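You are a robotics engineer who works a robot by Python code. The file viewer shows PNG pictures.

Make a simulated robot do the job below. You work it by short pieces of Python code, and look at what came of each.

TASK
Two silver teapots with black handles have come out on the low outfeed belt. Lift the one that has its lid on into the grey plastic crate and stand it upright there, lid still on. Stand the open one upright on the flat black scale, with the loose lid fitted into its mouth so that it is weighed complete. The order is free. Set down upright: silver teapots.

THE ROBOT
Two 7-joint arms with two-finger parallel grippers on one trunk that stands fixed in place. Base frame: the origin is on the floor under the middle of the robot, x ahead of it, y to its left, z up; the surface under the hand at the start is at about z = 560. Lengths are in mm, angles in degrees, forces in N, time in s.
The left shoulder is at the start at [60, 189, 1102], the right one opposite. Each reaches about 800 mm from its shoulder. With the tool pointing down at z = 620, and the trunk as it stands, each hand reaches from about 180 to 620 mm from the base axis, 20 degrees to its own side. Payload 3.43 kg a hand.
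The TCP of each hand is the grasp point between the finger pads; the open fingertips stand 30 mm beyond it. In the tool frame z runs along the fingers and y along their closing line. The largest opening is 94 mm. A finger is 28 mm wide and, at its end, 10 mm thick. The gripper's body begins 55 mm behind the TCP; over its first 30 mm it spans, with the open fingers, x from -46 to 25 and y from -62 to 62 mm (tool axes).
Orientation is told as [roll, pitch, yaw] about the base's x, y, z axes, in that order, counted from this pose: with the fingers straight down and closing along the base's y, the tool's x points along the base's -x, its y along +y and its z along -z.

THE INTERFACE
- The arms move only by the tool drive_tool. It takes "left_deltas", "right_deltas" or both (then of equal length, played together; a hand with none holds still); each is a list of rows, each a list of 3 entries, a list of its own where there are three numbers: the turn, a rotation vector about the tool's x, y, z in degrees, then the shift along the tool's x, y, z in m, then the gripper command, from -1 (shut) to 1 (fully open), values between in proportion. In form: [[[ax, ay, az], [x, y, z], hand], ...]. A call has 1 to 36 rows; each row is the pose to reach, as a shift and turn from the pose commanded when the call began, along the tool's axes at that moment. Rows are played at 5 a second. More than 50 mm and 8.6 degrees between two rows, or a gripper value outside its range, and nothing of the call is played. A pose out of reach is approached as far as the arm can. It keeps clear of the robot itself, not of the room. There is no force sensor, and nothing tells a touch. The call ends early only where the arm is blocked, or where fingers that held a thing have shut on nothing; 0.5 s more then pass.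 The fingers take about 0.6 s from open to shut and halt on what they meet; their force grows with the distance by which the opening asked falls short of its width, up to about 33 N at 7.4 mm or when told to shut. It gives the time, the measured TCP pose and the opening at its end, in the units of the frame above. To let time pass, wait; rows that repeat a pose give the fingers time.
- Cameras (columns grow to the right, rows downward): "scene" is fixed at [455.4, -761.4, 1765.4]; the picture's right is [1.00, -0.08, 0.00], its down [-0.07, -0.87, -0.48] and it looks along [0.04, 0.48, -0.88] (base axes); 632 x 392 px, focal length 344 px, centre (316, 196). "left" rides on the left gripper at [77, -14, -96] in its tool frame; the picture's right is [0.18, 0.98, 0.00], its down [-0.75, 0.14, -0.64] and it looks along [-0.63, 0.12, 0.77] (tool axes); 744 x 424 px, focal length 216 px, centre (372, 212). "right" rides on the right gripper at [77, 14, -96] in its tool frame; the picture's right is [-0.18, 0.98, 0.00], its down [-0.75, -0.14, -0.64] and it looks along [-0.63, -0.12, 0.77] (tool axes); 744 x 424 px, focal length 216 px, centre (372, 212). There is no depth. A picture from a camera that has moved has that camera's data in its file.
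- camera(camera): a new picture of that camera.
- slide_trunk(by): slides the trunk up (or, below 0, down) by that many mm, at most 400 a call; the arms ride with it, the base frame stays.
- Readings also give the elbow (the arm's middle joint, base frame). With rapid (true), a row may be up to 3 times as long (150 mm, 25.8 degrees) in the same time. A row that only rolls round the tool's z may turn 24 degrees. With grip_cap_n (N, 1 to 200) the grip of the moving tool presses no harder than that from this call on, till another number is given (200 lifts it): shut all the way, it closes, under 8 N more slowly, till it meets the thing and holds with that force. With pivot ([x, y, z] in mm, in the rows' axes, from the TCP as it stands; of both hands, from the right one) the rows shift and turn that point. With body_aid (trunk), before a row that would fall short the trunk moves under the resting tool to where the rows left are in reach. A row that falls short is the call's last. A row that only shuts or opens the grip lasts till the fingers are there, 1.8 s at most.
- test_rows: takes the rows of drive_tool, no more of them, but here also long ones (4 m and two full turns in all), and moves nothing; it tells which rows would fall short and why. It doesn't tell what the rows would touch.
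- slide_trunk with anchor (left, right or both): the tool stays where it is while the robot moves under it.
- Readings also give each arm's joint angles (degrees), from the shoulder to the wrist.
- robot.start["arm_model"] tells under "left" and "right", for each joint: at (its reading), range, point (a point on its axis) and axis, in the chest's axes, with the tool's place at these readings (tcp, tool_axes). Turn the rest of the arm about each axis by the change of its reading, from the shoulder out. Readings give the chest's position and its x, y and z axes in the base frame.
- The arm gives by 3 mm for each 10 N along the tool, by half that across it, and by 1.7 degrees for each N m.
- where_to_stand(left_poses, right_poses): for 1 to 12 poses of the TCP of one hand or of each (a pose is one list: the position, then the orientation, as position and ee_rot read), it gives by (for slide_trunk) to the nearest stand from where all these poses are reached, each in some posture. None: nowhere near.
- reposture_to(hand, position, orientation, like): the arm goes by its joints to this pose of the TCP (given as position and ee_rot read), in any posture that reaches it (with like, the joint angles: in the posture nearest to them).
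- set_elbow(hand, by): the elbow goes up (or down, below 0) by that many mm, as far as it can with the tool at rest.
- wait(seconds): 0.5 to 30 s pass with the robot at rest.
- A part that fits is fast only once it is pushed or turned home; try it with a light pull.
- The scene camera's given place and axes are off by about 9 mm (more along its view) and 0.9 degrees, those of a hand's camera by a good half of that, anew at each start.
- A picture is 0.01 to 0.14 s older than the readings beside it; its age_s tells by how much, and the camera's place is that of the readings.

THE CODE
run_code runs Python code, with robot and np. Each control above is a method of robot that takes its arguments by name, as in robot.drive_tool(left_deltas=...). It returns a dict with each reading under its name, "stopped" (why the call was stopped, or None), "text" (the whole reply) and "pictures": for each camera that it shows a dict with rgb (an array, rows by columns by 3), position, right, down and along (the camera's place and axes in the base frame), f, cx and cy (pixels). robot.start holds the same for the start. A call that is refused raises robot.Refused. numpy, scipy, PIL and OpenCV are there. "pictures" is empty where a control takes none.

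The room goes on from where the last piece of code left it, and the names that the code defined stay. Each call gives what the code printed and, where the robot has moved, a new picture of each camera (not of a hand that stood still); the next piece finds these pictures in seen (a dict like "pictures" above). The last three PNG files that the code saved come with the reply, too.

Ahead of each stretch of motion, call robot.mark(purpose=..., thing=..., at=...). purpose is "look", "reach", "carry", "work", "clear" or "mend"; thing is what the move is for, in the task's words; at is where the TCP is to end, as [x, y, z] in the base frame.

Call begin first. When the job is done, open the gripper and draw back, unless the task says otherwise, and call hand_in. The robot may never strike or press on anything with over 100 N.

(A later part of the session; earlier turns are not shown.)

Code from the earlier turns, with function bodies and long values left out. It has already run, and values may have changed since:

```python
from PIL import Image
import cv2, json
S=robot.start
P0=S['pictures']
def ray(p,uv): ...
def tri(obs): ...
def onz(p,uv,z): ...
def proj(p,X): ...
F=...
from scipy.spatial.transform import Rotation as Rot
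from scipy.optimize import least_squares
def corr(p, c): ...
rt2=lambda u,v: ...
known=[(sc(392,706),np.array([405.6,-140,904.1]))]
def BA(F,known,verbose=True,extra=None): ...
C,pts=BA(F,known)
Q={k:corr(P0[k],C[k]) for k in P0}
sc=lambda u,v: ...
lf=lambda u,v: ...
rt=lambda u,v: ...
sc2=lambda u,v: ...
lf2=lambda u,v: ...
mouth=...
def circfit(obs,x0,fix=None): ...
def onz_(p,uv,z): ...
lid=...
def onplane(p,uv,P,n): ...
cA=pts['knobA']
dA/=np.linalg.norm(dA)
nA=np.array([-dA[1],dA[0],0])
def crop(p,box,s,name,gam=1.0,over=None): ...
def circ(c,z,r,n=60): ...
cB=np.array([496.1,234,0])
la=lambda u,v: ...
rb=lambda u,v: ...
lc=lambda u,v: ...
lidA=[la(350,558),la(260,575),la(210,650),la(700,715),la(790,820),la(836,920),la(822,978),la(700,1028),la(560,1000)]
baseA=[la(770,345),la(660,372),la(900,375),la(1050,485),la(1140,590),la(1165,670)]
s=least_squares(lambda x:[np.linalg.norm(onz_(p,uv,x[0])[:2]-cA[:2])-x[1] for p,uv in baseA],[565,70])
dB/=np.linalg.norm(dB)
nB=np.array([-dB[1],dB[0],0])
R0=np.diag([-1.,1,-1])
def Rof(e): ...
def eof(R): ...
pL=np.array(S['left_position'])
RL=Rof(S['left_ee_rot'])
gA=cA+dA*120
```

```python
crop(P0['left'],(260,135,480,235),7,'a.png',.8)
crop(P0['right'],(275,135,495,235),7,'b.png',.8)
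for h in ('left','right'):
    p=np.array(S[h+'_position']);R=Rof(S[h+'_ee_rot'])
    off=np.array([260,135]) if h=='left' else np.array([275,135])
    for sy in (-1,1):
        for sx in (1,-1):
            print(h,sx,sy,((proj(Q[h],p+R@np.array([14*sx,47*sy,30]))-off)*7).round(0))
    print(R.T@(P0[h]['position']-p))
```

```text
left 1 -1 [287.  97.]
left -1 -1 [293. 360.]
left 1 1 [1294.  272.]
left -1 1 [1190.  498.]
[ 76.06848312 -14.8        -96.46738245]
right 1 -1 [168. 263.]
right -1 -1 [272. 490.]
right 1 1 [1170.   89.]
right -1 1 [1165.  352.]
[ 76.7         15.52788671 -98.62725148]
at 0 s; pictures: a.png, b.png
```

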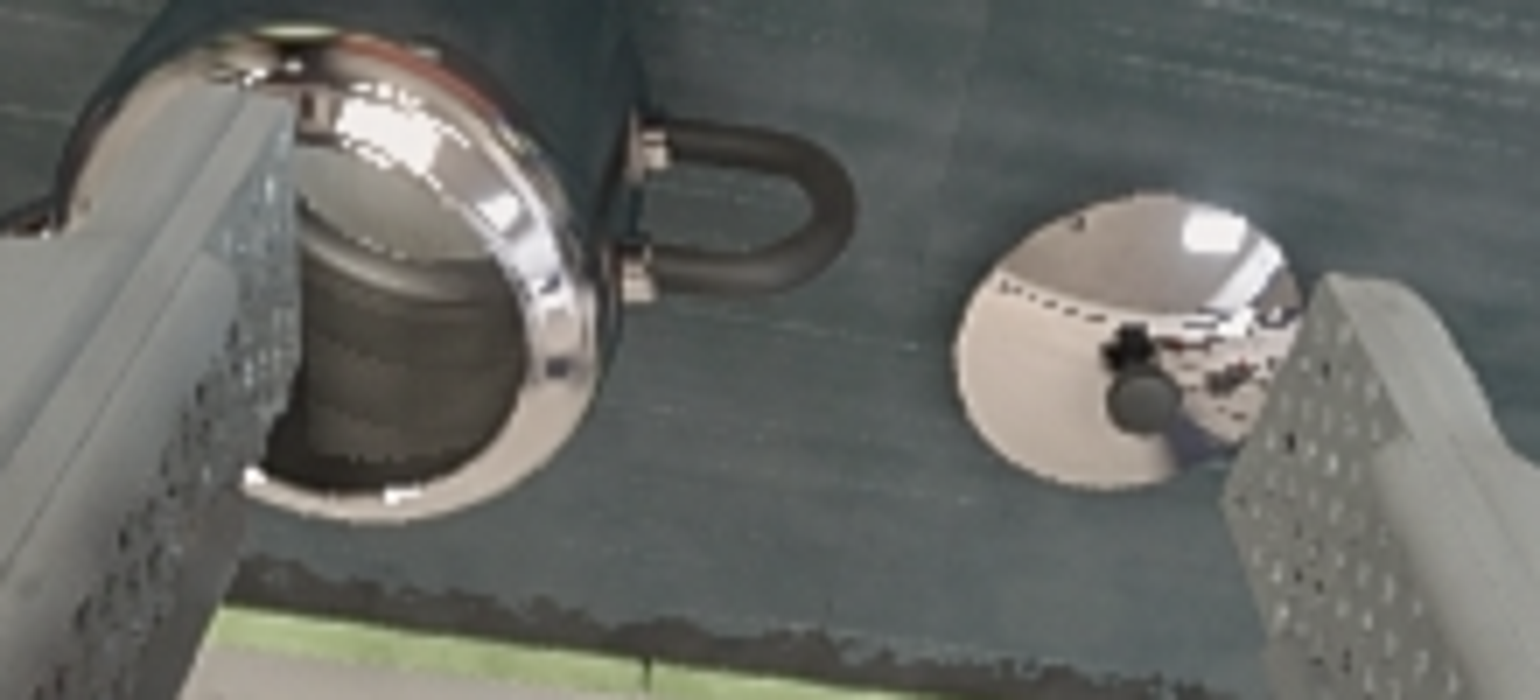

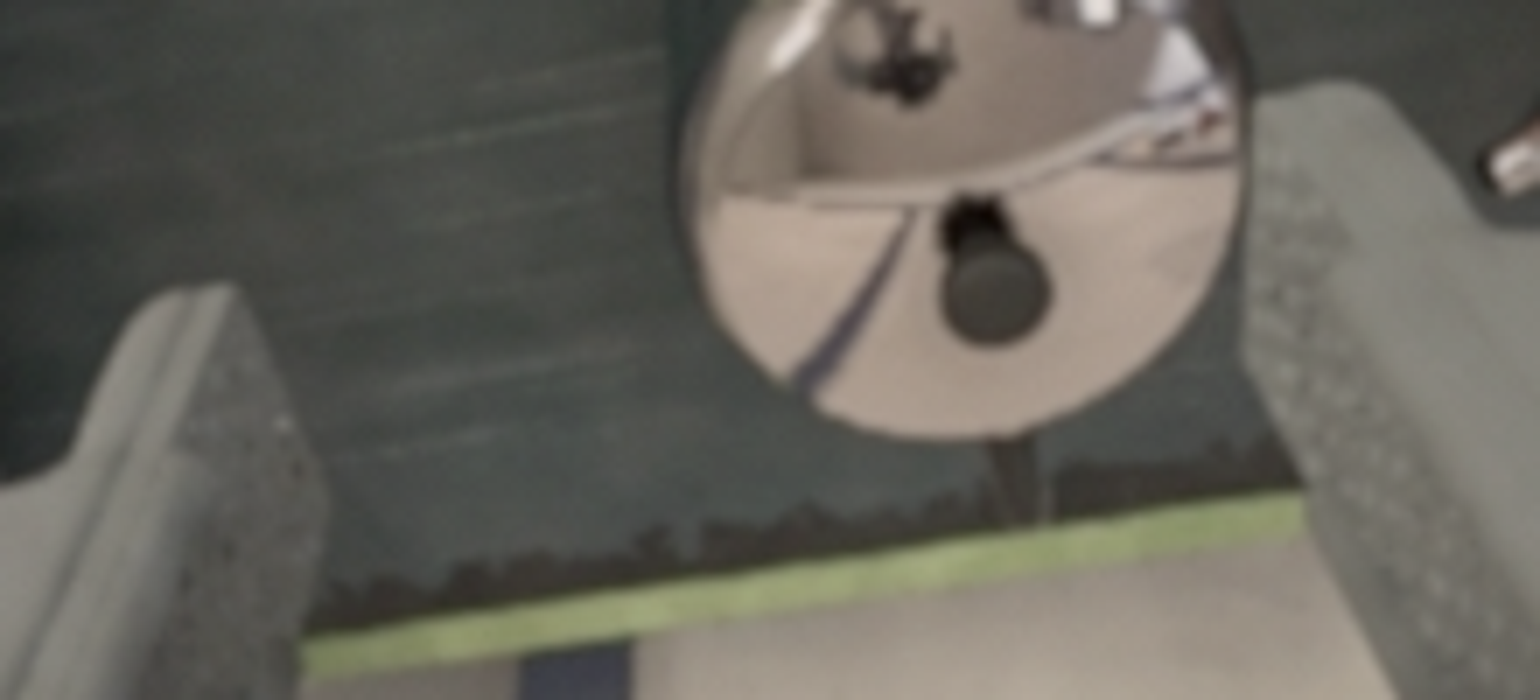

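```python
MOUNT={}
for h,sy in (('left',-1),('right',1)):
    R=Rof(S[h+'_ee_rot']);p=P0[h]
    M=R.T@np.stack([p['right'],p['down'],p['along']],1)
    MOUNT[h]=(np.array([77,14*sy,-96.]),M);print(h,M.T.round(4))
def handpic(p,h,rd):
    q=dict(p);R=Rof(rd[h+'_ee_rot']);t=np.array(rd[h+'_position'])
    q['position']=t+R@MOUNT[h][0];q['right'],q['down'],q['along']=(R@MOUNT[h][1]).T
    q['name']=h;q['tcp']=t;q['R']=R
    return q
N0={'scene':P0['scene'],'left':handpic(P0['left'],'left',S),'right':handpic(P0['right'],'right',S)}
F={k:[(N0[p['name']],uv) for p,uv in o] for k,o in F.items()}
known=[known[0]]
for h,off,cs in (('left',(260,135),[(293,97),(301,365),(1329,272),(1222,502)]),('right',(275,135),[(234,282),(331,505),(1248,100),(1240,362)])):
    q=N0[h]
    for (sx,sy),c in zip([(1,-1),(-1,-1),(1,1),(-1,1)],cs):
        known.append(((q,np.array(off)+np.array(c)/7),q['tcp']+q['R']@np.array([14*sx,47*sy,30])))
C,pts=BA(F,known)
```

```text
left [[ 1.852e-01  9.827e-01  4.000e-04]
 [-7.534e-01  1.422e-01 -6.420e-01]
 [-6.310e-01  1.187e-01  7.667e-01]]
right [[-0.185   0.9828 -0.0021]
 [-0.7537 -0.1432 -0.6415]
 [-0.6307 -0.117   0.7671]]
scene [ 1.3  -1.43 -2.28  0.61  0.95  1.06]
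left [-0.92  0.39  2.89  0.17 -0.52  0.11]
right [-5.96 -0.18  0.31 -0.15 -0.12  0.19]
knobA [511.8 -41.7 737. ] [np.float64(0.2), np.float64(0.1), np.float64(0.1)]
spoutA [367.  -57.  694.9] [np.float64(1.3), np.float64(0.1), np.float64(0.3)]
spoutB [528.5  83.7 695.2] [np.float64(0.2), np.float64(0.2), np.float64(0.1)]
knobL [546.7 483.  589.2] [np.float64(0.4), np.float64(0.2), np.float64(0.0)]
hAtop [593.6 -33.2 675.8] [np.float64(0.5), np.float64(0.2)]
beltseam [755.9 330.2 548.3] [np.float64(0.5), np.float64(0.3), np.float64(0.1)]
T [332.8 282.7 575.3] [np.float64(0.2), np.float64(0.1)]
disp1 [308.9 271.4 571.6] [np.float64(0.0), np.float64(0.0)]
disp2 [247.9 271.  574.5] [np.float64(0.2), np.float64(0.0)]
logo [255.8 458.8 575.8] [np.float64(0.2), np.float64(0.0)]
hole0 [ 650.9 -659.9  568.2] [np.float64(0.1), np.float64(0.1)]
hole1 [ 662.3 -613.   568. ] [np.float64(0.0), np.float64(0.0)]
hole2 [ 609.3 -649.7  568.8] [np.float64(0.0), np.float64(0.0)]
hole3 [ 620.6 -603.4  568.1] [np.float64(0.0), np.float64(0.0)]
hole4 [ 525.8 -630.3  569. ] [np.float64(0.0), np.float64(0.0)]
hole5 [ 537.2 -583.4  568.5] [np.float64(0.1), np.float64(0.1)]
hole6 [ 442.9 -610.8  568.6] [np.float64(0.0), np.float64(0.1)]
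hole7 [ 454.4 -563.4  567.3] [np.float64(0.0), np.float64(0.1)]
hole8 [ 401.5 -600.7  569.1] [np.float64(0.1), np.float64(0.1)]
hole9 [ 413.3 -553.2  567.9] [np.float64(0.1), np.float64(0.2)]
cr1 [ 371.9 -347.6  720.1] [np.float64(0.0), np.float64(0.0)]
cr3 [ 682.  -721.1  720.9] [np.float64(0.3), np.float64(0.4)]
known [ 0.1 -1.8]
known [ 0.3 -0. ]
known [0.3 0.2]
known [-0.2 -0.1]
known [-0.4  0.2]
known [-0.3 -0.4]
known [-0.1  0. ]
known [ 0.3 -0.1]
known [-0.6  0.3]
at 0 s; pictures: none, as the robot has not moved
```

```python
Q={k:corr(N0[k],C[k]) for k in N0}
mouth=[(Q[p['name']],uv) for p,uv in mouth];lid=[(Q[p['name']],uv) for p,uv in lid[:-1]]
mB=circfit(mouth,[480,230,710,50]);print('mouth',mB)
print('lid',circfit(lid,[544,488,570,50]))
cB=np.r_[mB[0][:2],0];cA=np.r_[pts['knobA'][:2],0]
def unit(v): return v/np.linalg.norm(v)
Z=np.array([0,0,1.])
dA=unit((cA-pts['spoutA'])*[1,1,0]);dB=unit((cB-pts['spoutB'])*[1,1,0])
ang=lambda d:np.degrees(np.arctan2(d[1],d[0]))
dirv=lambda a:np.array([np.cos(np.radians(a)),np.sin(np.radians(a)),0])
print(ang(dA),ang(dB),'ferrule B',tri([lf2(787,508),rb(998,303)]),tri([lf2(787,508),rb(998,303),sc(514,301)]))
print('scale',[onz(*sc(*a),575) for a in [(78,512),(88,255)]],[onz(*lf(*a),575) for a in [(868,262),(1205,330),(888,0),(1328,0)]])
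print('crate',[onz(*sc2(*a),721) for a in [(258,143),(1005,230),(998,865),(135,740)]],onz(*sc2(586,531),568.5))
def gripR(a,tilt):
    # tool x along handle direction a; tilt>0: body leans away from pot
    d=dirv(a);t=np.radians(tilt)
    z=-Z*np.cos(t)-d*np.sin(t);x=d*np.cos(t)-Z*np.sin(t)
    return np.stack([x,np.cross(z,x),z],1)
def pose6(p,R): return [float(v) for v in p]+[float(v) for v in eof(R)]
LP=[pose6(cB+dB*120+Z*642,gripR(ang(dB),10)),pose6([255,497,660],gripR(ang(dB),10)),pose6([546,484,607],Rof([0,0,0]))]
for t in (6,7,8,10):
    RP=[pose6(cA+dA*120+Z*665,gripR(ang(dA),-t)),pose6([411,-504,675],gripR(167,-t))]
    print(t,robot.where_to_stand(right_poses=RP)['text'])
print(robot.where_to_stand(left_poses=LP[:2])['text'],robot.where_to_stand(left_poses=LP)['text'])
for t in (3,5,8,10): print(t,robot.where_to_stand(left_poses=[pose6([546,484,607],gripR(211,t))])['text'])
```

```text
mouth (array([497.8, 229.5, 698.8,  50.3]), array([-0.8,  0.1,  1.5, -2.2,  1.4, -1.1,  0.6, -0.7,  0.9, -1.1, -1. ,
        0.8, -0.4,  1.2,  0.8]))
lid (array([546.1, 482. , 560.5,  62.8]), array([ 1.6, -0.4,  0.2, -0.4,  0.7,  0.3,  0.6, -2.1, -0.1, -0.3,  2. ,
       -2.4,  0.4]))
6.023559593552171 101.89579504566755 ferrule B (array([476.6, 303.6, 679.3]), array([1.8, 1.8])) (array([478.4, 304.7, 678.5]), array([1.1, 3.1, 2.6]))
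scale [array([196. , 256.6, 575. ]), array([199.9, 478.9, 575. ])] [array([361.4, 259.7, 575. ]), array([361. , 479.3, 575. ]), array([244., 260., 575.]), array([204.9, 476.7, 575. ])]
crate [array([ 368. , -341.2,  721. ]), array([ 757.8, -431.4,  721. ]), array([ 687.6, -727.4,  721. ]), array([ 297. , -632.6,  721. ])] [ 527.7 -531.6  568.5]
6 by: None
7 by: None
8 by: None
10 by: -200.0
by: -100.0 by: None
3 by: None
5 by: -300.0
8 by: -300.0
10 by: -300.0
at 0 s; pictures: scene
```

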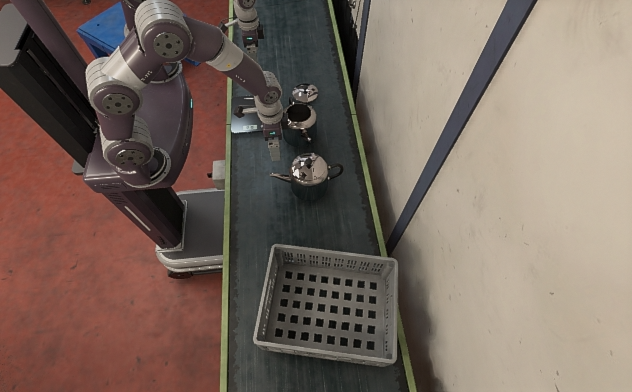

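```python
CMD={h:(np.array(S[h+'_position']),Rof([0,0,0])) for h in ('left','right')}
GRIP={'left':1.0,'right':1.0}
def torows(h,path):
    p0,Rr=CMD[h];rows=[]
    for p,R,g in path:
        rows.append([[float(v) for v in np.degrees(Rot.from_matrix(Rr.T@R).as_rotvec())],[float(v) for v in Rr.T@(np.array(p)-p0)/1000],float(g)])
    return rows
def test(h,path):
    return robot.test_rows(**{h+'_deltas':torows(h,path)})['text']
print(test('left',[(cB+dB*120+Z*760,gripR(ang(dB),10),0),(cB+dB*120+Z*642,gripR(ang(dB),10),0),([255,497,680],gripR(ang(dB),10),0)]))
for d in (560,570,580,590,600):
    print(d,test('right',[(np.array([60,-189,897])+dirv(16)*d,Rof([0,0,0]),0)]))
```

```text
every row is in reach
560 right hand would fall short: row 1 (row 1: joint 6 at its end (1 is at the shoulder); short by 26.0 mm and 0.0 degrees; the last pose is in reach with the trunk moved by 100.0 mm; with body_aid the robot looks for a place from which the rows are in reach)
570 right hand would fall short: row 1 (row 1: joint 6 at its end (1 is at the shoulder); short by 36.0 mm and 0.0 degrees; no clear posture reaches the last pose from here; it does with the tool turned by [11.0, -11.0, 0.0] degrees about the base axes; with body_aid the robot looks for a place from which the rows are in reach)
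580 right hand would fall short: row 1 (row 1: joint 6 at its end (1 is at the shoulder); short by 46.0 mm and 0.0 degrees; no clear posture reaches the last pose from here; it does with the tool turned by [11.0, -11.0, 0.0] degrees about the base axes; with body_aid the robot looks for a place from which the rows are in reach)
590 right hand would fall short: row 1 (row 1: joint 6 at its end (1 is at the shoulder); short by 56.0 mm and 0.0 degrees; no clear posture reaches the last pose from here; it does with the tool turned by [11.0, -11.0, 0.0] degrees about the base axes; with body_aid the robot looks for a place from which the rows are in reach)
600 right hand would fall short: row 1 (row 1: joint 6 at its end (1 is at the shoulder); short by 68.0 mm and 0.0 degrees; no clear posture reaches the last pose from here; it does with the tool turned by [0.0, -15.0, 0.0] degrees about the base axes; with body_aid the robot looks for a place from which the rows are in reach)
at 0 s; pictures: scene
```

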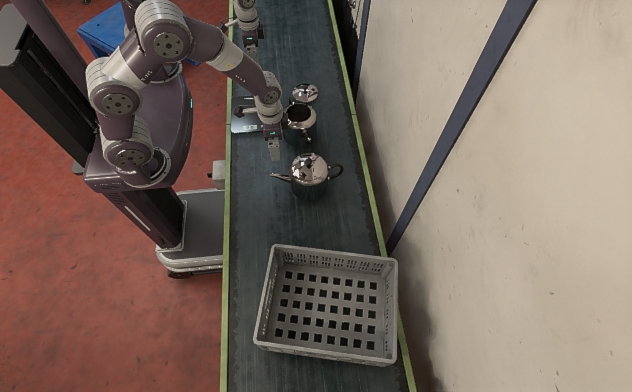

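```python
from scipy.spatial.transform import Slerp
from scipy.ndimage import gaussian_filter1d
def plan(h,wps,v=38,w=7.5,blend=0.8,ramp=2.0,start=None):
    # wps: list of (p,R,g[,v]); constant-speed legs, corners rounded, eased ends
    p0,Rr=CMD[h] if start is None else start[:2]
    W=[(p0,Rr,GRIP[h] if start is None else start[2])]+list(wps)
    T=[0]
    for a,b in zip(W[:-1],W[1:]):
        vv=b[3] if len(b)>3 else v
        T.append(T[-1]+max(np.linalg.norm(np.array(b[0])-a[0])/vv,np.degrees(Rot.from_matrix(a[1].T@b[1]).magnitude())/w,0.05))
    dt=0.02;t=np.linspace(0,T[-1],int(T[-1]/dt)+2)
    P=np.stack([np.interp(t,T,[x[0][i] for x in W]) for i in range(3)]+[np.interp(t,T,[x[2] for x in W])],1)
    q=Slerp(T,Rot.from_matrix([x[1] for x in W]))(t).as_quat()
    for i in range(1,len(q)):
        if q[i]@q[i-1]<0:q[i]*=-1
    A=np.c_[P,q];n=min(len(A)-1,int(4*blend/dt)+1)
    if blend>0 and len(W)>2:
        A=gaussian_filter1d(np.r_[2*A[0]-A[n:0:-1],A,2*A[-1]-A[-2:-n-2:-1]],blend/dt,axis=0,mode='nearest')[n:-n]
    N=int(np.ceil(T[-1]+ramp));k=np.arange(N)+0.5
    sp=np.minimum(1,np.minimum(k,N-k)/max(ramp,1e-6));s=np.cumsum(sp)/sp.sum()*T[-1]
    out=[]
    for si in s:
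        a=np.array([np.interp(si,t,A[:,j]) for j in range(8)])
        out.append((a[:3],Rot.from_quat(a[4:]).as_matrix(),float(np.clip(a[3],-1,1))))
    out[-1]=(np.array(W[-1][0],float),W[-1][1],W[-1][2])
    return out
LAST=S
def show(r,h):
    print('stopped',r['stopped'],'t',r['time_s'],h,r[h+'_position'],r[h+'_ee_rot'],'w',r[h+'_width'],r[h+'_joint angles'],'chest',r['chest position'])
    print('  cmd',CMD[h][0].round(1),eof(CMD[h][1]).round(1))
def run(h,path,**kw):
    global LAST
    for i in range(0,len(path),36):
        part=path[i:i+36]
        r=robot.drive_tool(**{h+'_deltas':torows(h,part)},**kw)
        CMD[h]=(np.array(part[-1][0],float),part[-1][1]);GRIP[h]=part[-1][2];LAST=r
        if r['stopped']:
            print(r['text']);break
    show(r,h);return r
gw=lambda mm:2*mm/94-1
fl=lambda p:[float(round(x,1)) for x in p]
RB=gripR(ang(dB),10);gB=cB+dB*119+Z*640
preB=gB-RB[:,2]*95
robot.mark(purpose='reach',thing='open silver teapot',at=fl(preB))
r=robot.slide_trunk(by=-140)
for h in CMD: CMD[h]=(CMD[h][0]-Z*140,CMD[h][1])
show(r,'left');show(r,'right')
path=plan('left',[(preB,RB,gw(55))])
t=test('left',path+[(gB,RB,0)]);print(len(path),t)
if 'every row' in t: r=run('left',path);print(r['text'],r['pictures'].keys())
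```

```text
stopped None t 2.3 left [349.2, 322.7, 793.9] [-0.1, 0.1, 0.0] w 94.1 [24.8, 11.8, 26.0, 113.5, 0.0, 28.7, -24.9] chest [0.7, -0.3, 961.9]
  cmd [348.6 322.3 794.3] [0. 0. 0.]
stopped None t 2.3 right [404.6, -85.0, 795.3] [-0.2, 0.0, 0.0] w 94.1 [-16.8, 16.6, 26.7, 102.7, 0.0, 34.0, 16.8] chest [0.7, -0.3, 961.9]
  cmd [405.6 -85.9 794.1] [0. 0. 0.]
13 every row is in reach
stopped None t 6.0 left [468.8, 362.3, 734.4] [0.0, -9.8, -78.1] w 56.2 [27.3, 39.5, 22.2, 80.2, 14.4, 41.7, -116.5] chest [1.9, 1.3, 962.4]
  cmd [469.9 362.1 733.6] [  0.  -10.  -78.1]
time_s: 6.0
left_position: [468.8, 362.3, 734.4]
left_ee_rot: [0.0, -9.8, -78.1]
left_width: 56.2
left_joint angles: [27.3, 39.5, 22.2, 80.2, 14.4, 41.7, -116.5]
left_elbow: [289.8, 308.5, 1130.7]
right_position: [404.8, -84.9, 794.8]
right_ee_rot: [-0.2, 0.0, 0.0]
right_width: 94.1
right_joint angles: [-16.8, 16.6, 26.7, 102.8, 0.0, 33.9, 16.9]
right_elbow: [232.7, -137.7, 1205.1]
left joints allow a turn about the tool's z of: [50.0, -290.0]
trunk travel left (down, up): [-534.0, 456.0]
chest position: [1.9, 1.3, 962.4]
chest axes: [[1.0, 0.0, -0.0017], [0.0, 1.0, -0.0009], [0.0017, 0.0009, 1.0]] dict_keys([])
at 6 s; pictures: scene, right, left
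```

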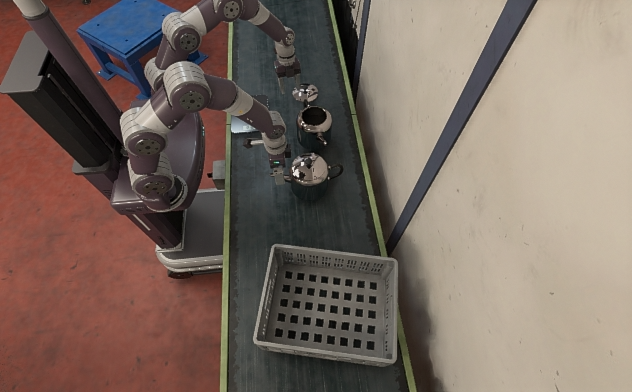

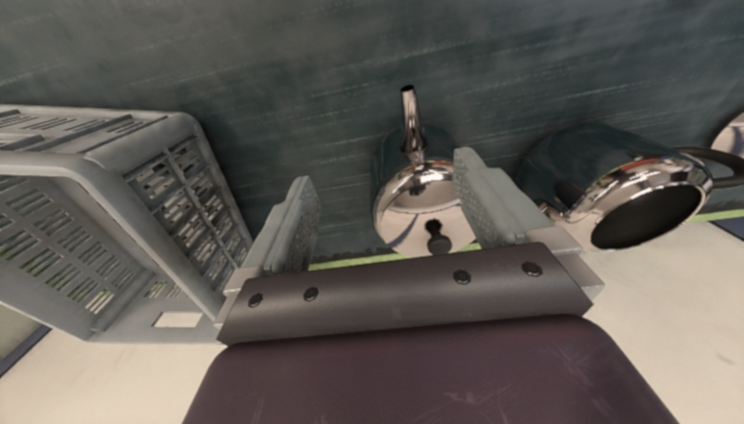

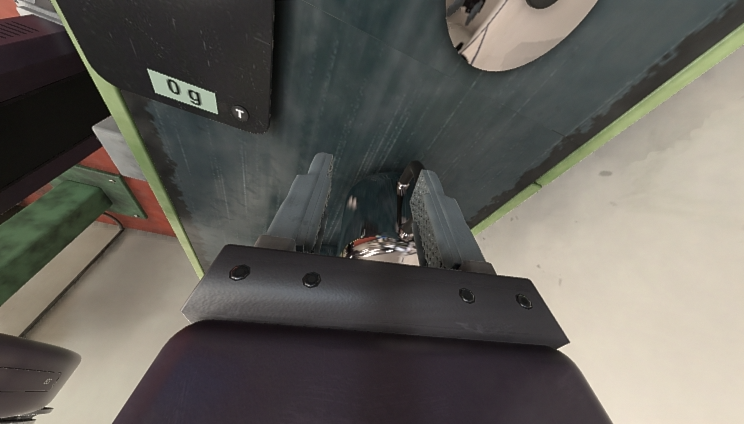

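```python
N1={h:handpic(seen[h],h,LAST) for h in ('left','right')};N1['scene']=dict(seen['scene'],name='scene')
for h in ('left','right'): print(seen[h]['position']-N1[h]['position'])
Q1={k:corr(N1[k],C[k]) for k in N1}
HP=np.array([(78,675),(90,679),(100,680),(117,675),(127,657),(130,640),(127,622),(116,606),(98,597),(78,593)])
def handle(c,d,dz=0): return np.array([c*[1,1,0]+d*r+Z*(z+dz) for r,z in HP])
ov=[(handle(cB,dB),(255,0,0)),(circ(cB,699,50),(0,255,0)),(circ(cB,565,72),(0,255,255)),(circ([546,482],560.5,62),(255,255,0))]
crop(Q1['left'],(300,130,480,280),7,'a.png',.6,ov)
crop(Q1['left'],(130,0,620,200),3,'b.png',.7,ov)
crop(Q1['right'],(360,70,744,270),4,'c.png',.7,ov+[(pts['knobA'],(255,0,0)),(pts['spoutA'],(255,0,0))])
```

```text
[-0.4854418  -0.9478349   0.10697318]
[1.4        1.56498276 0.84945398]
at 6 s; pictures: a.png, b.png, c.png
```

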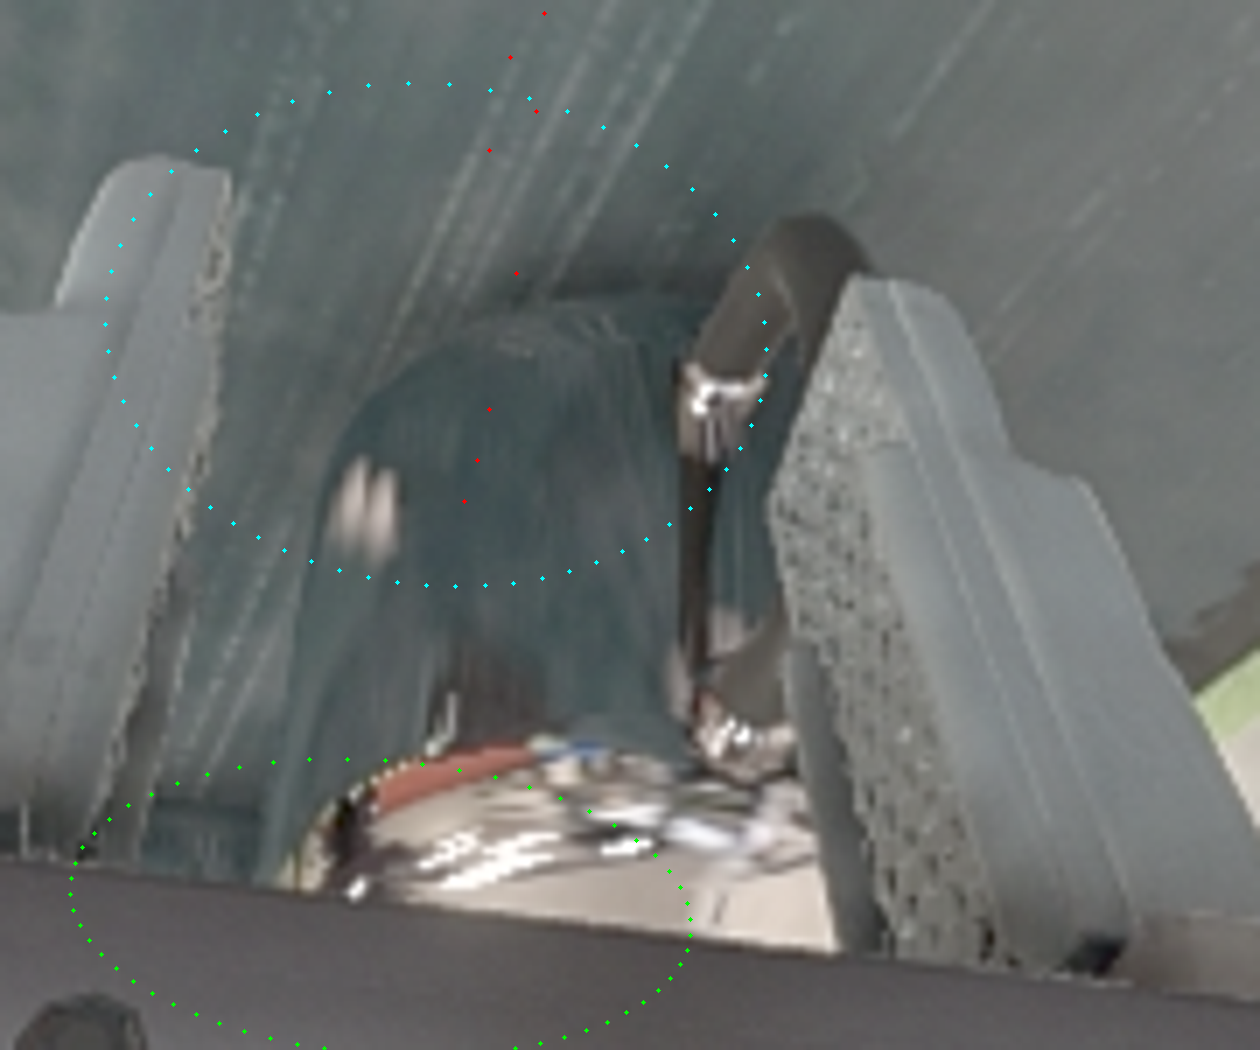

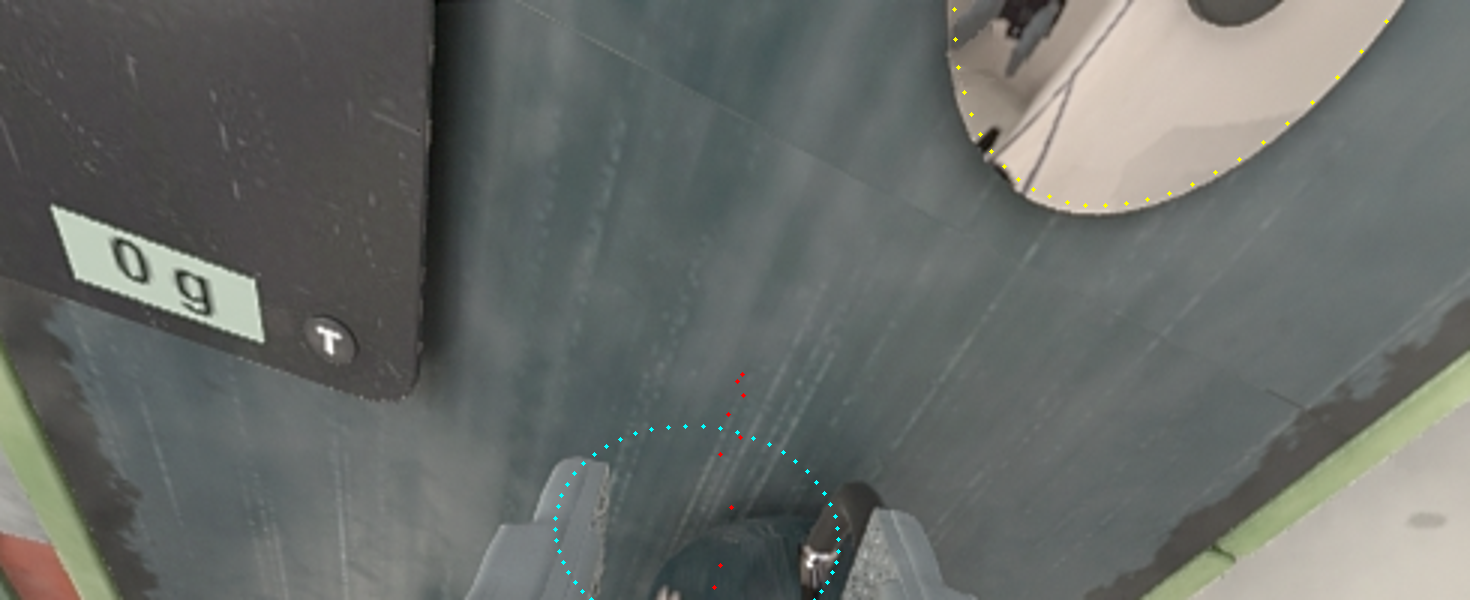

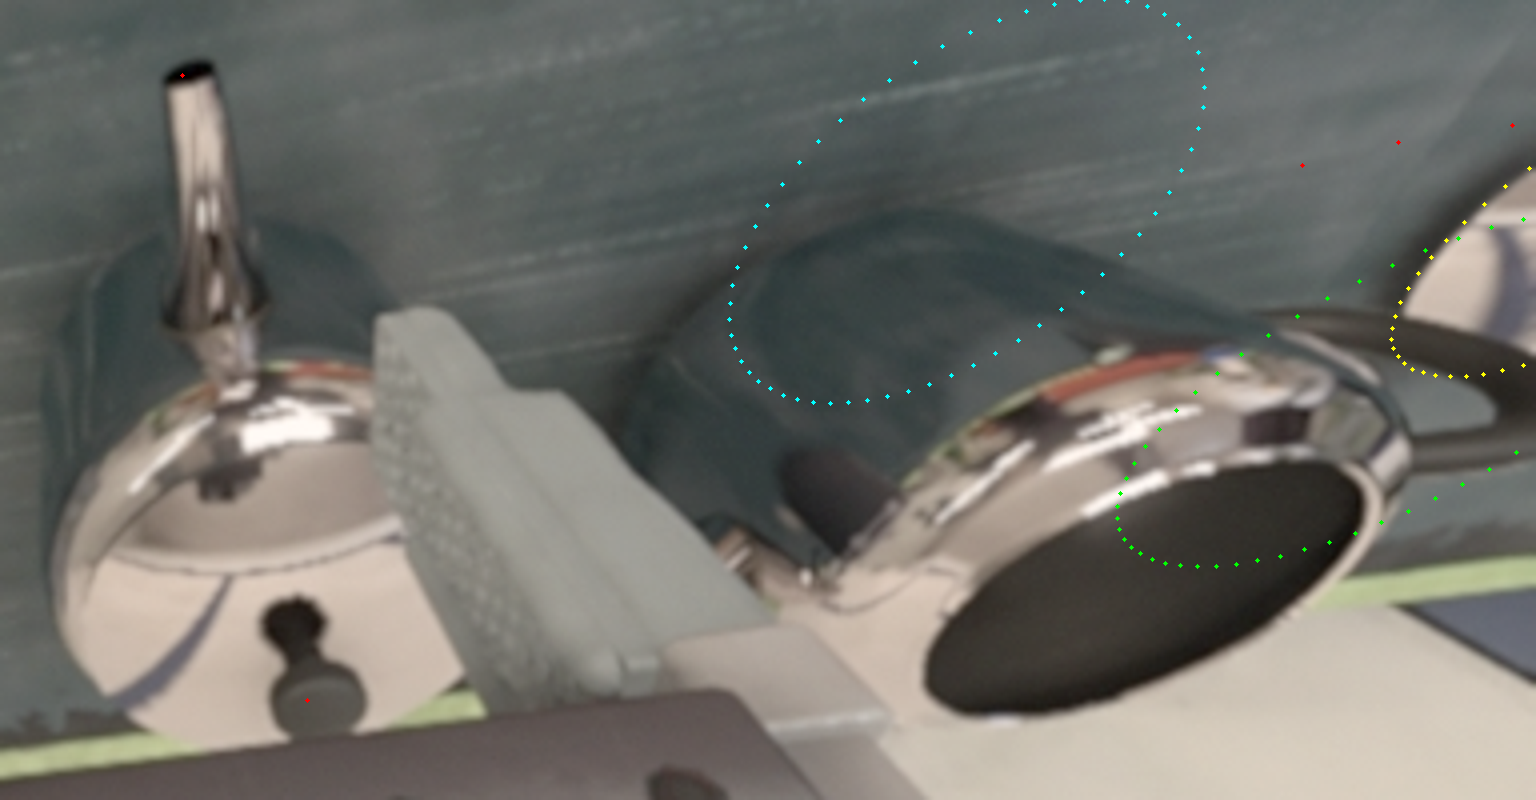

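```python
def snap(h):
    r=robot.camera(camera=h);p=r['pictures'][h]
    if h=='scene': return dict(p,name='scene')
    return handpic(p,h,r if h+'_position' in r else LAST)
N2={k:snap(k) for k in ('scene','left','right')}
for k in N2: print(k,np.abs(cv2.GaussianBlur(N2[k]['rgb'].astype(float)-N1[k]['rgb'],(5,5),0)).max())
crop(N2['scene'],(220,30,380,210),7,'a.png',.7)
rc=lambda u,v:(Q1['right'],(360+u/4,70+v/4))
l1=lambda u,v:(Q1['left'],(300+u/7,130+v/7))
m2=[rc(923,680),rc(985,714),rc(1100,700),rc(1250,628),rc(1340,555),rc(1365,500),rc(1290,458),rc(1150,490),rc(1020,565),rc(950,630)]
for z in (695,700,705):
    s=least_squares(lambda x:[np.linalg.norm(onz_(p,uv,z)[:2]-x[:2])-x[2] for p,uv in m2],[540,200,50]);print(z,s.x.round(1),s.fun.round(1))
print('top ferrule',onz(*l1(750,735),677),'low',onz(*l1(722,385),594))
```

```text
scene 2.0
left 7.859375
right 10.02734375
695 [564.7 214.6  50.4] [ 2.6  1.5  0.6 -3.2 -0.6  1.3  2.4  0.5 -3.3 -1.9]
700 [558.6 207.2  49.2] [ 2.6  1.4  0.5 -3.1 -0.5  1.3  2.3  0.5 -3.2 -1.9]
705 [552.5 199.7  47.9] [ 2.5  1.4  0.5 -3.  -0.5  1.3  2.2  0.5 -3.1 -1.8]
top ferrule [541.6 276.1 677. ] low [542.5 275.1 594. ]
at 6 s; pictures: a.png
```

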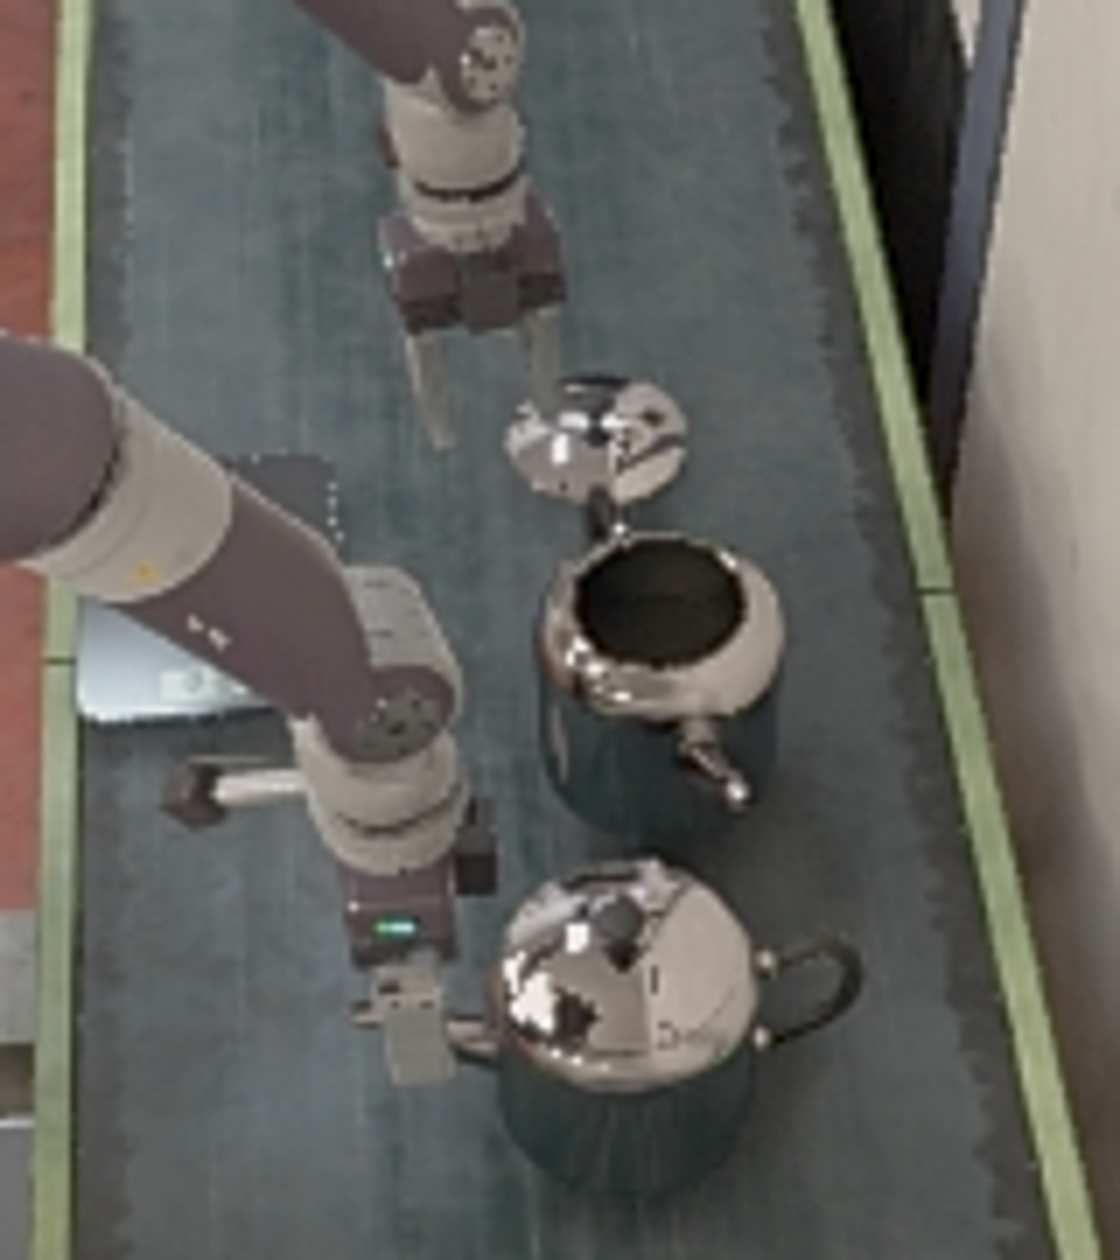

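```python
nl1=lambda u,v:(N1['left'],(300+u/7,130+v/7))
nl2=lambda u,v:(N1['left'],(130+u/3,v/3))
nrc=lambda u,v:(N1['right'],(360+u/4,70+v/4))
ns2=lambda u,v:(N2['scene'],(220+u/7,30+v/7))
F['T'].append(nl2(330,340));F['disp1'].append(nl2(264,343));F['disp2'].append(nl2(74,278));F['beltseam'].append(nl2(1222,552))
F['spoutA'].append(nrc(189,73));F['knobA'].append(nrc(320,707))
F['fB']=[nl1(750,735),ns2(620,533)]
F['spB2']=[ns2(737,795)]
del F['spB2']
q=N1['left']
for (sx,sy),c in zip([(1,-1),(1,1),(-1,1)],[(230,171),(853,276),(770,505)]):
    known.append((nl1(*c),q['tcp']+q['R']@np.array([14*sx,28.1*sy,30])))
C,pts=BA(F,known)
def cq(o): return (corr(o[0],C[o[0]['name']]),o[1])
m2=[cq(nrc(*a)) for a in [(923,680),(985,714),(1100,700),(1250,628),(1340,555),(1365,500),(1290,458),(1150,490),(1020,565),(950,630)]]+[cq(ns2(*a)) for a in [(575,603),(746,600),(660,537),(665,668)]]
print(circfit(m2,[560,200,700,50]))
print('top ferrule',onz(*cq(nl1(750,735)),677),'low',onz(*cq(nl1(722,385)),594),'outer',onz(*cq(nl1(810,212)),625),'spout',onz(*cq(ns2(737,795)),697))
```

```text
scene [ 1.7  -1.46  4.3   0.75  0.87  0.95]
left [-0.95  0.55  2.68  0.2  -0.47  0.1 ]
right [-6.86  0.    0.89 -0.02  0.22  0.26]
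knobA [510.6 -39.1 739.6] [np.float64(0.3), np.float64(0.5), np.float64(1.3), np.float64(0.7)]
spoutA [366.6 -55.6 696. ] [np.float64(1.3), np.float64(0.2), np.float64(0.6), np.float64(0.1)]
spoutB [527.3  84.8 696.5] [np.float64(0.3), np.float64(0.1), np.float64(0.1)]
knobL [543.3 481.3 594.6] [np.float64(0.5), np.float64(0.1), np.float64(0.0)]
hAtop [591.8 -31.  677.7] [np.float64(0.5), np.float64(0.2)]
beltseam [751.  329.8 553.7] [np.float64(0.7), np.float64(0.4), np.float64(0.1), np.float64(0.1)]
T [332.  283.5 576.8] [np.float64(0.3), np.float64(0.3), np.float64(0.1)]
disp1 [308.1 271.9 576.2] [np.float64(0.3), np.float64(0.1), np.float64(0.1)]
disp2 [247.6 271.6 576.6] [np.float64(0.1), np.float64(0.2), np.float64(0.1)]
logo [255.5 457.8 579.5] [np.float64(0.3), np.float64(0.1)]
hole0 [ 650.5 -653.9  567.1] [np.float64(0.0), np.float64(0.0)]
hole1 [ 661.7 -607.1  567.2] [np.float64(0.0), np.float64(0.0)]
hole2 [ 609.  -643.8  567.8] [np.float64(0.1), np.float64(0.1)]
hole3 [ 620.1 -597.7  567.4] [np.float64(0.0), np.float64(0.0)]
hole4 [ 525.8 -624.6  568.3] [np.float64(0.0), np.float64(0.0)]
hole5 [ 537.  -578.   568.1] [np.float64(0.1), np.float64(0.1)]
hole6 [ 443.4 -605.4  568.2] [np.float64(0.0), np.float64(0.0)]
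hole7 [ 454.6 -558.2  567.2] [np.float64(0.1), np.float64(0.1)]
hole8 [ 402.2 -595.5  568.8] [np.float64(0.1), np.float64(0.2)]
hole9 [ 413.8 -548.2  567.9] [np.float64(0.1), np.float64(0.2)]
cr1 [ 372.2 -344.3  720.9] [np.float64(0.0), np.float64(0.1)]
cr3 [ 681.6 -715.1  718.6] [np.float64(0.4), np.float64(0.5)]
fB [538.8 281.2 681.1] [np.float64(0.1), np.float64(0.5)]
known [ 0.3 -1.3]
known [ 0.4 -0.1]
known [0.2 0.1]
known [-0.5 -0.1]
known [-0.6  0.2]
known [-0.6 -0.3]
known [-0.4  0.3]
known [ 0.6 -0.1]
known [-0.4  0.4]
known [ 0.8 -0.3]
known [-0.3 -0.4]
known [-1.  1.]
(array([557.8, 207.8, 701. ,  49.5]), array([ 2.3,  0.9,  0.2, -3. , -0.5,  1.1,  1.9,  0.2, -3.3, -2. ,  0.2,
        0.2,  0.5,  1. ]))
top ferrule [541.8 276.1 677. ] low [542.7 275.2 594. ] outer [523.2 335.3 625. ] spout [585.9  65.9 697. ]
at 6 s; pictures: none, as the robot has not moved
```

```python
cB=np.array([558.5,204,0]);dB=dirv(103)
RB=gripR(103,10);gB=cB+dB*119+Z*640
preB=gB-RB[:,2]*90
robot.mark(purpose='reach',thing='open silver teapot',at=fl(preB))
path=plan('left',[(preB,RB,gw(55))])
t=test('left',path+[(gB,RB,0)]);print(len(path),t)
if 'every row' in t: r=run('left',path)
def csnap(h):
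    n=snap(h);return n,corr(n,C[h])
n3,q3=csnap('left')
ov=[(handle(cB,dB),(255,0,0)),(circ(cB,701,50),(0,255,0)),(circ(cB,565,72),(0,255,255))]
crop(q3,(280,100,480,270),6,'a.png',.6,ov)
n3s,q3s=csnap('scene');crop(q3s,(220,30,380,210),6,'b.png',.7,ov)
```

```text
4 every row is in reach
stopped None t 7.2 left [527.7, 332.9, 730.9] [0.1, -10.1, -77.1] w 56.2 [21.4, 48.1, 17.6, 69.7, 13.7, 46.8, -108.2] chest [2.1, 1.2, 962.4]
  cmd [528.2 335.2 728.6] [ -0. -10. -77.]
at 7 s; pictures: scene, left, a.png, b.png
```

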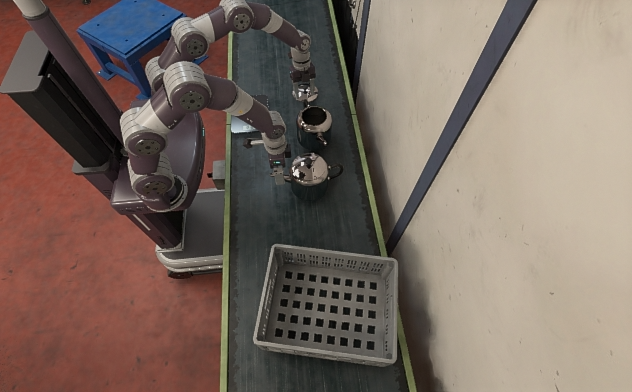

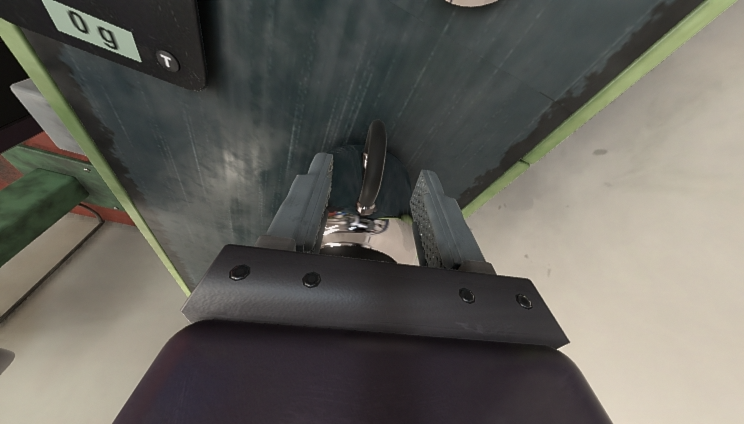

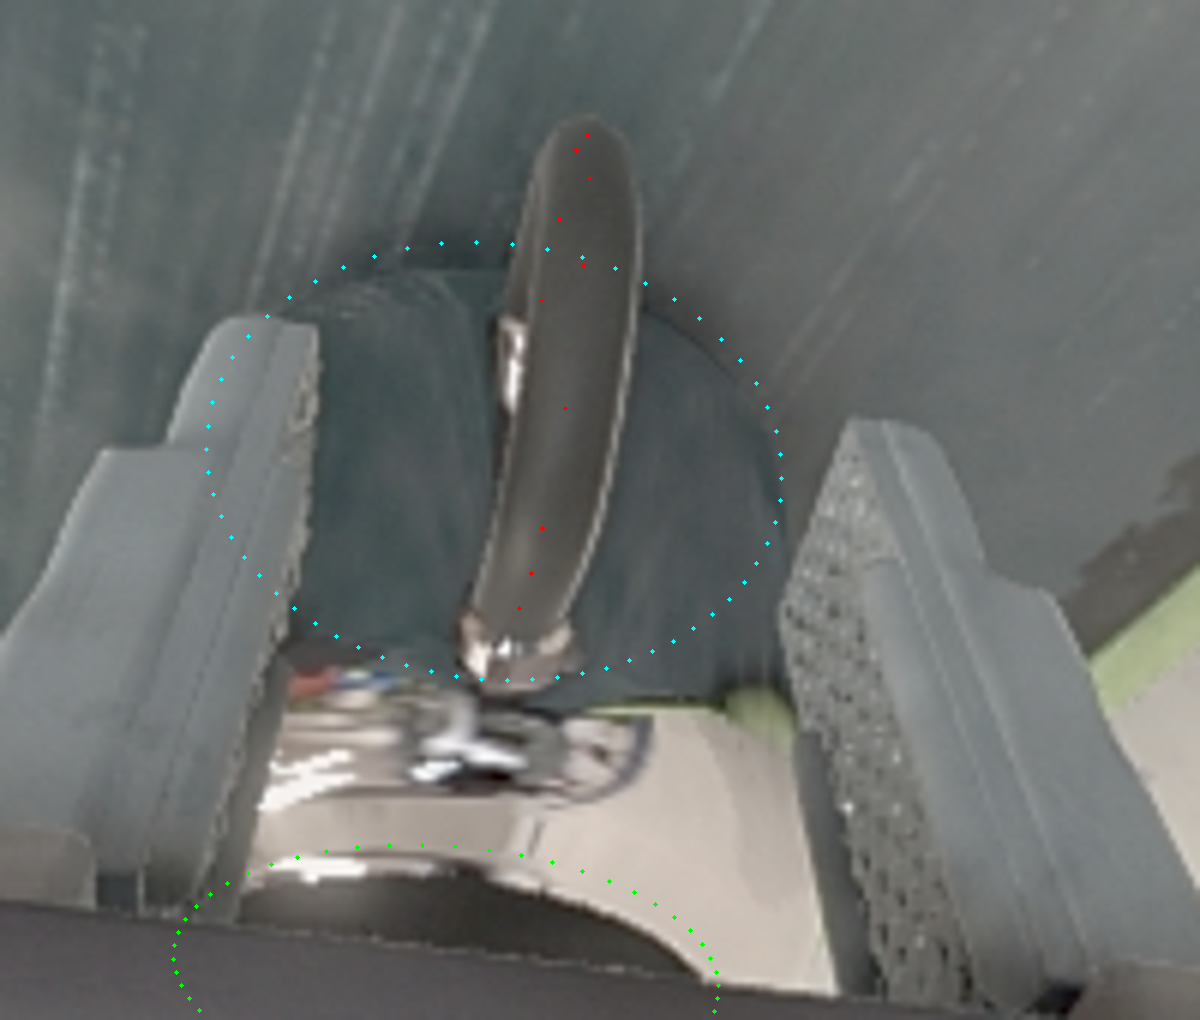

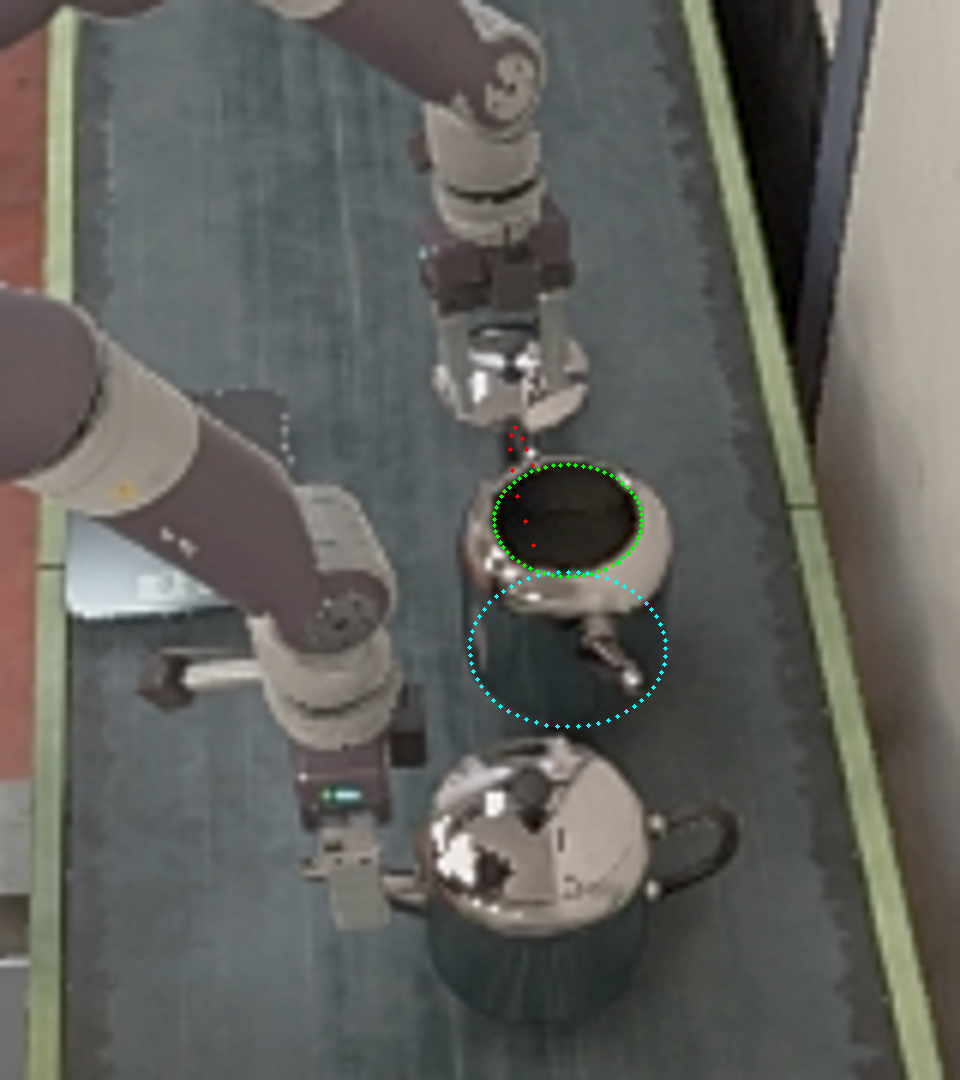

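```python
gB=cB+dB*117+Z*640
robot.mark(purpose='reach',thing='open silver teapot',at=fl(gB))
path=plan('left',[(gB,RB,gw(45))],v=25)+[(gB,RB,-1)]
r=run('left',path)
n4,q4=csnap('left')
crop(q4,(200,20,560,280),4,'a.png',.6,ov)
```

```text
stopped None t 9.5 left [531.0, 317.0, 641.6] [-0.1, -9.9, -77.2] w 18.1 [19.4, 59.1, 20.0, 63.9, 15.8, 39.3, -109.1] chest [2.1, 1.3, 962.4]
  cmd [532.2 318.  640. ] [ -0. -10. -77.]
at 10 s; pictures: scene, left, a.png
```

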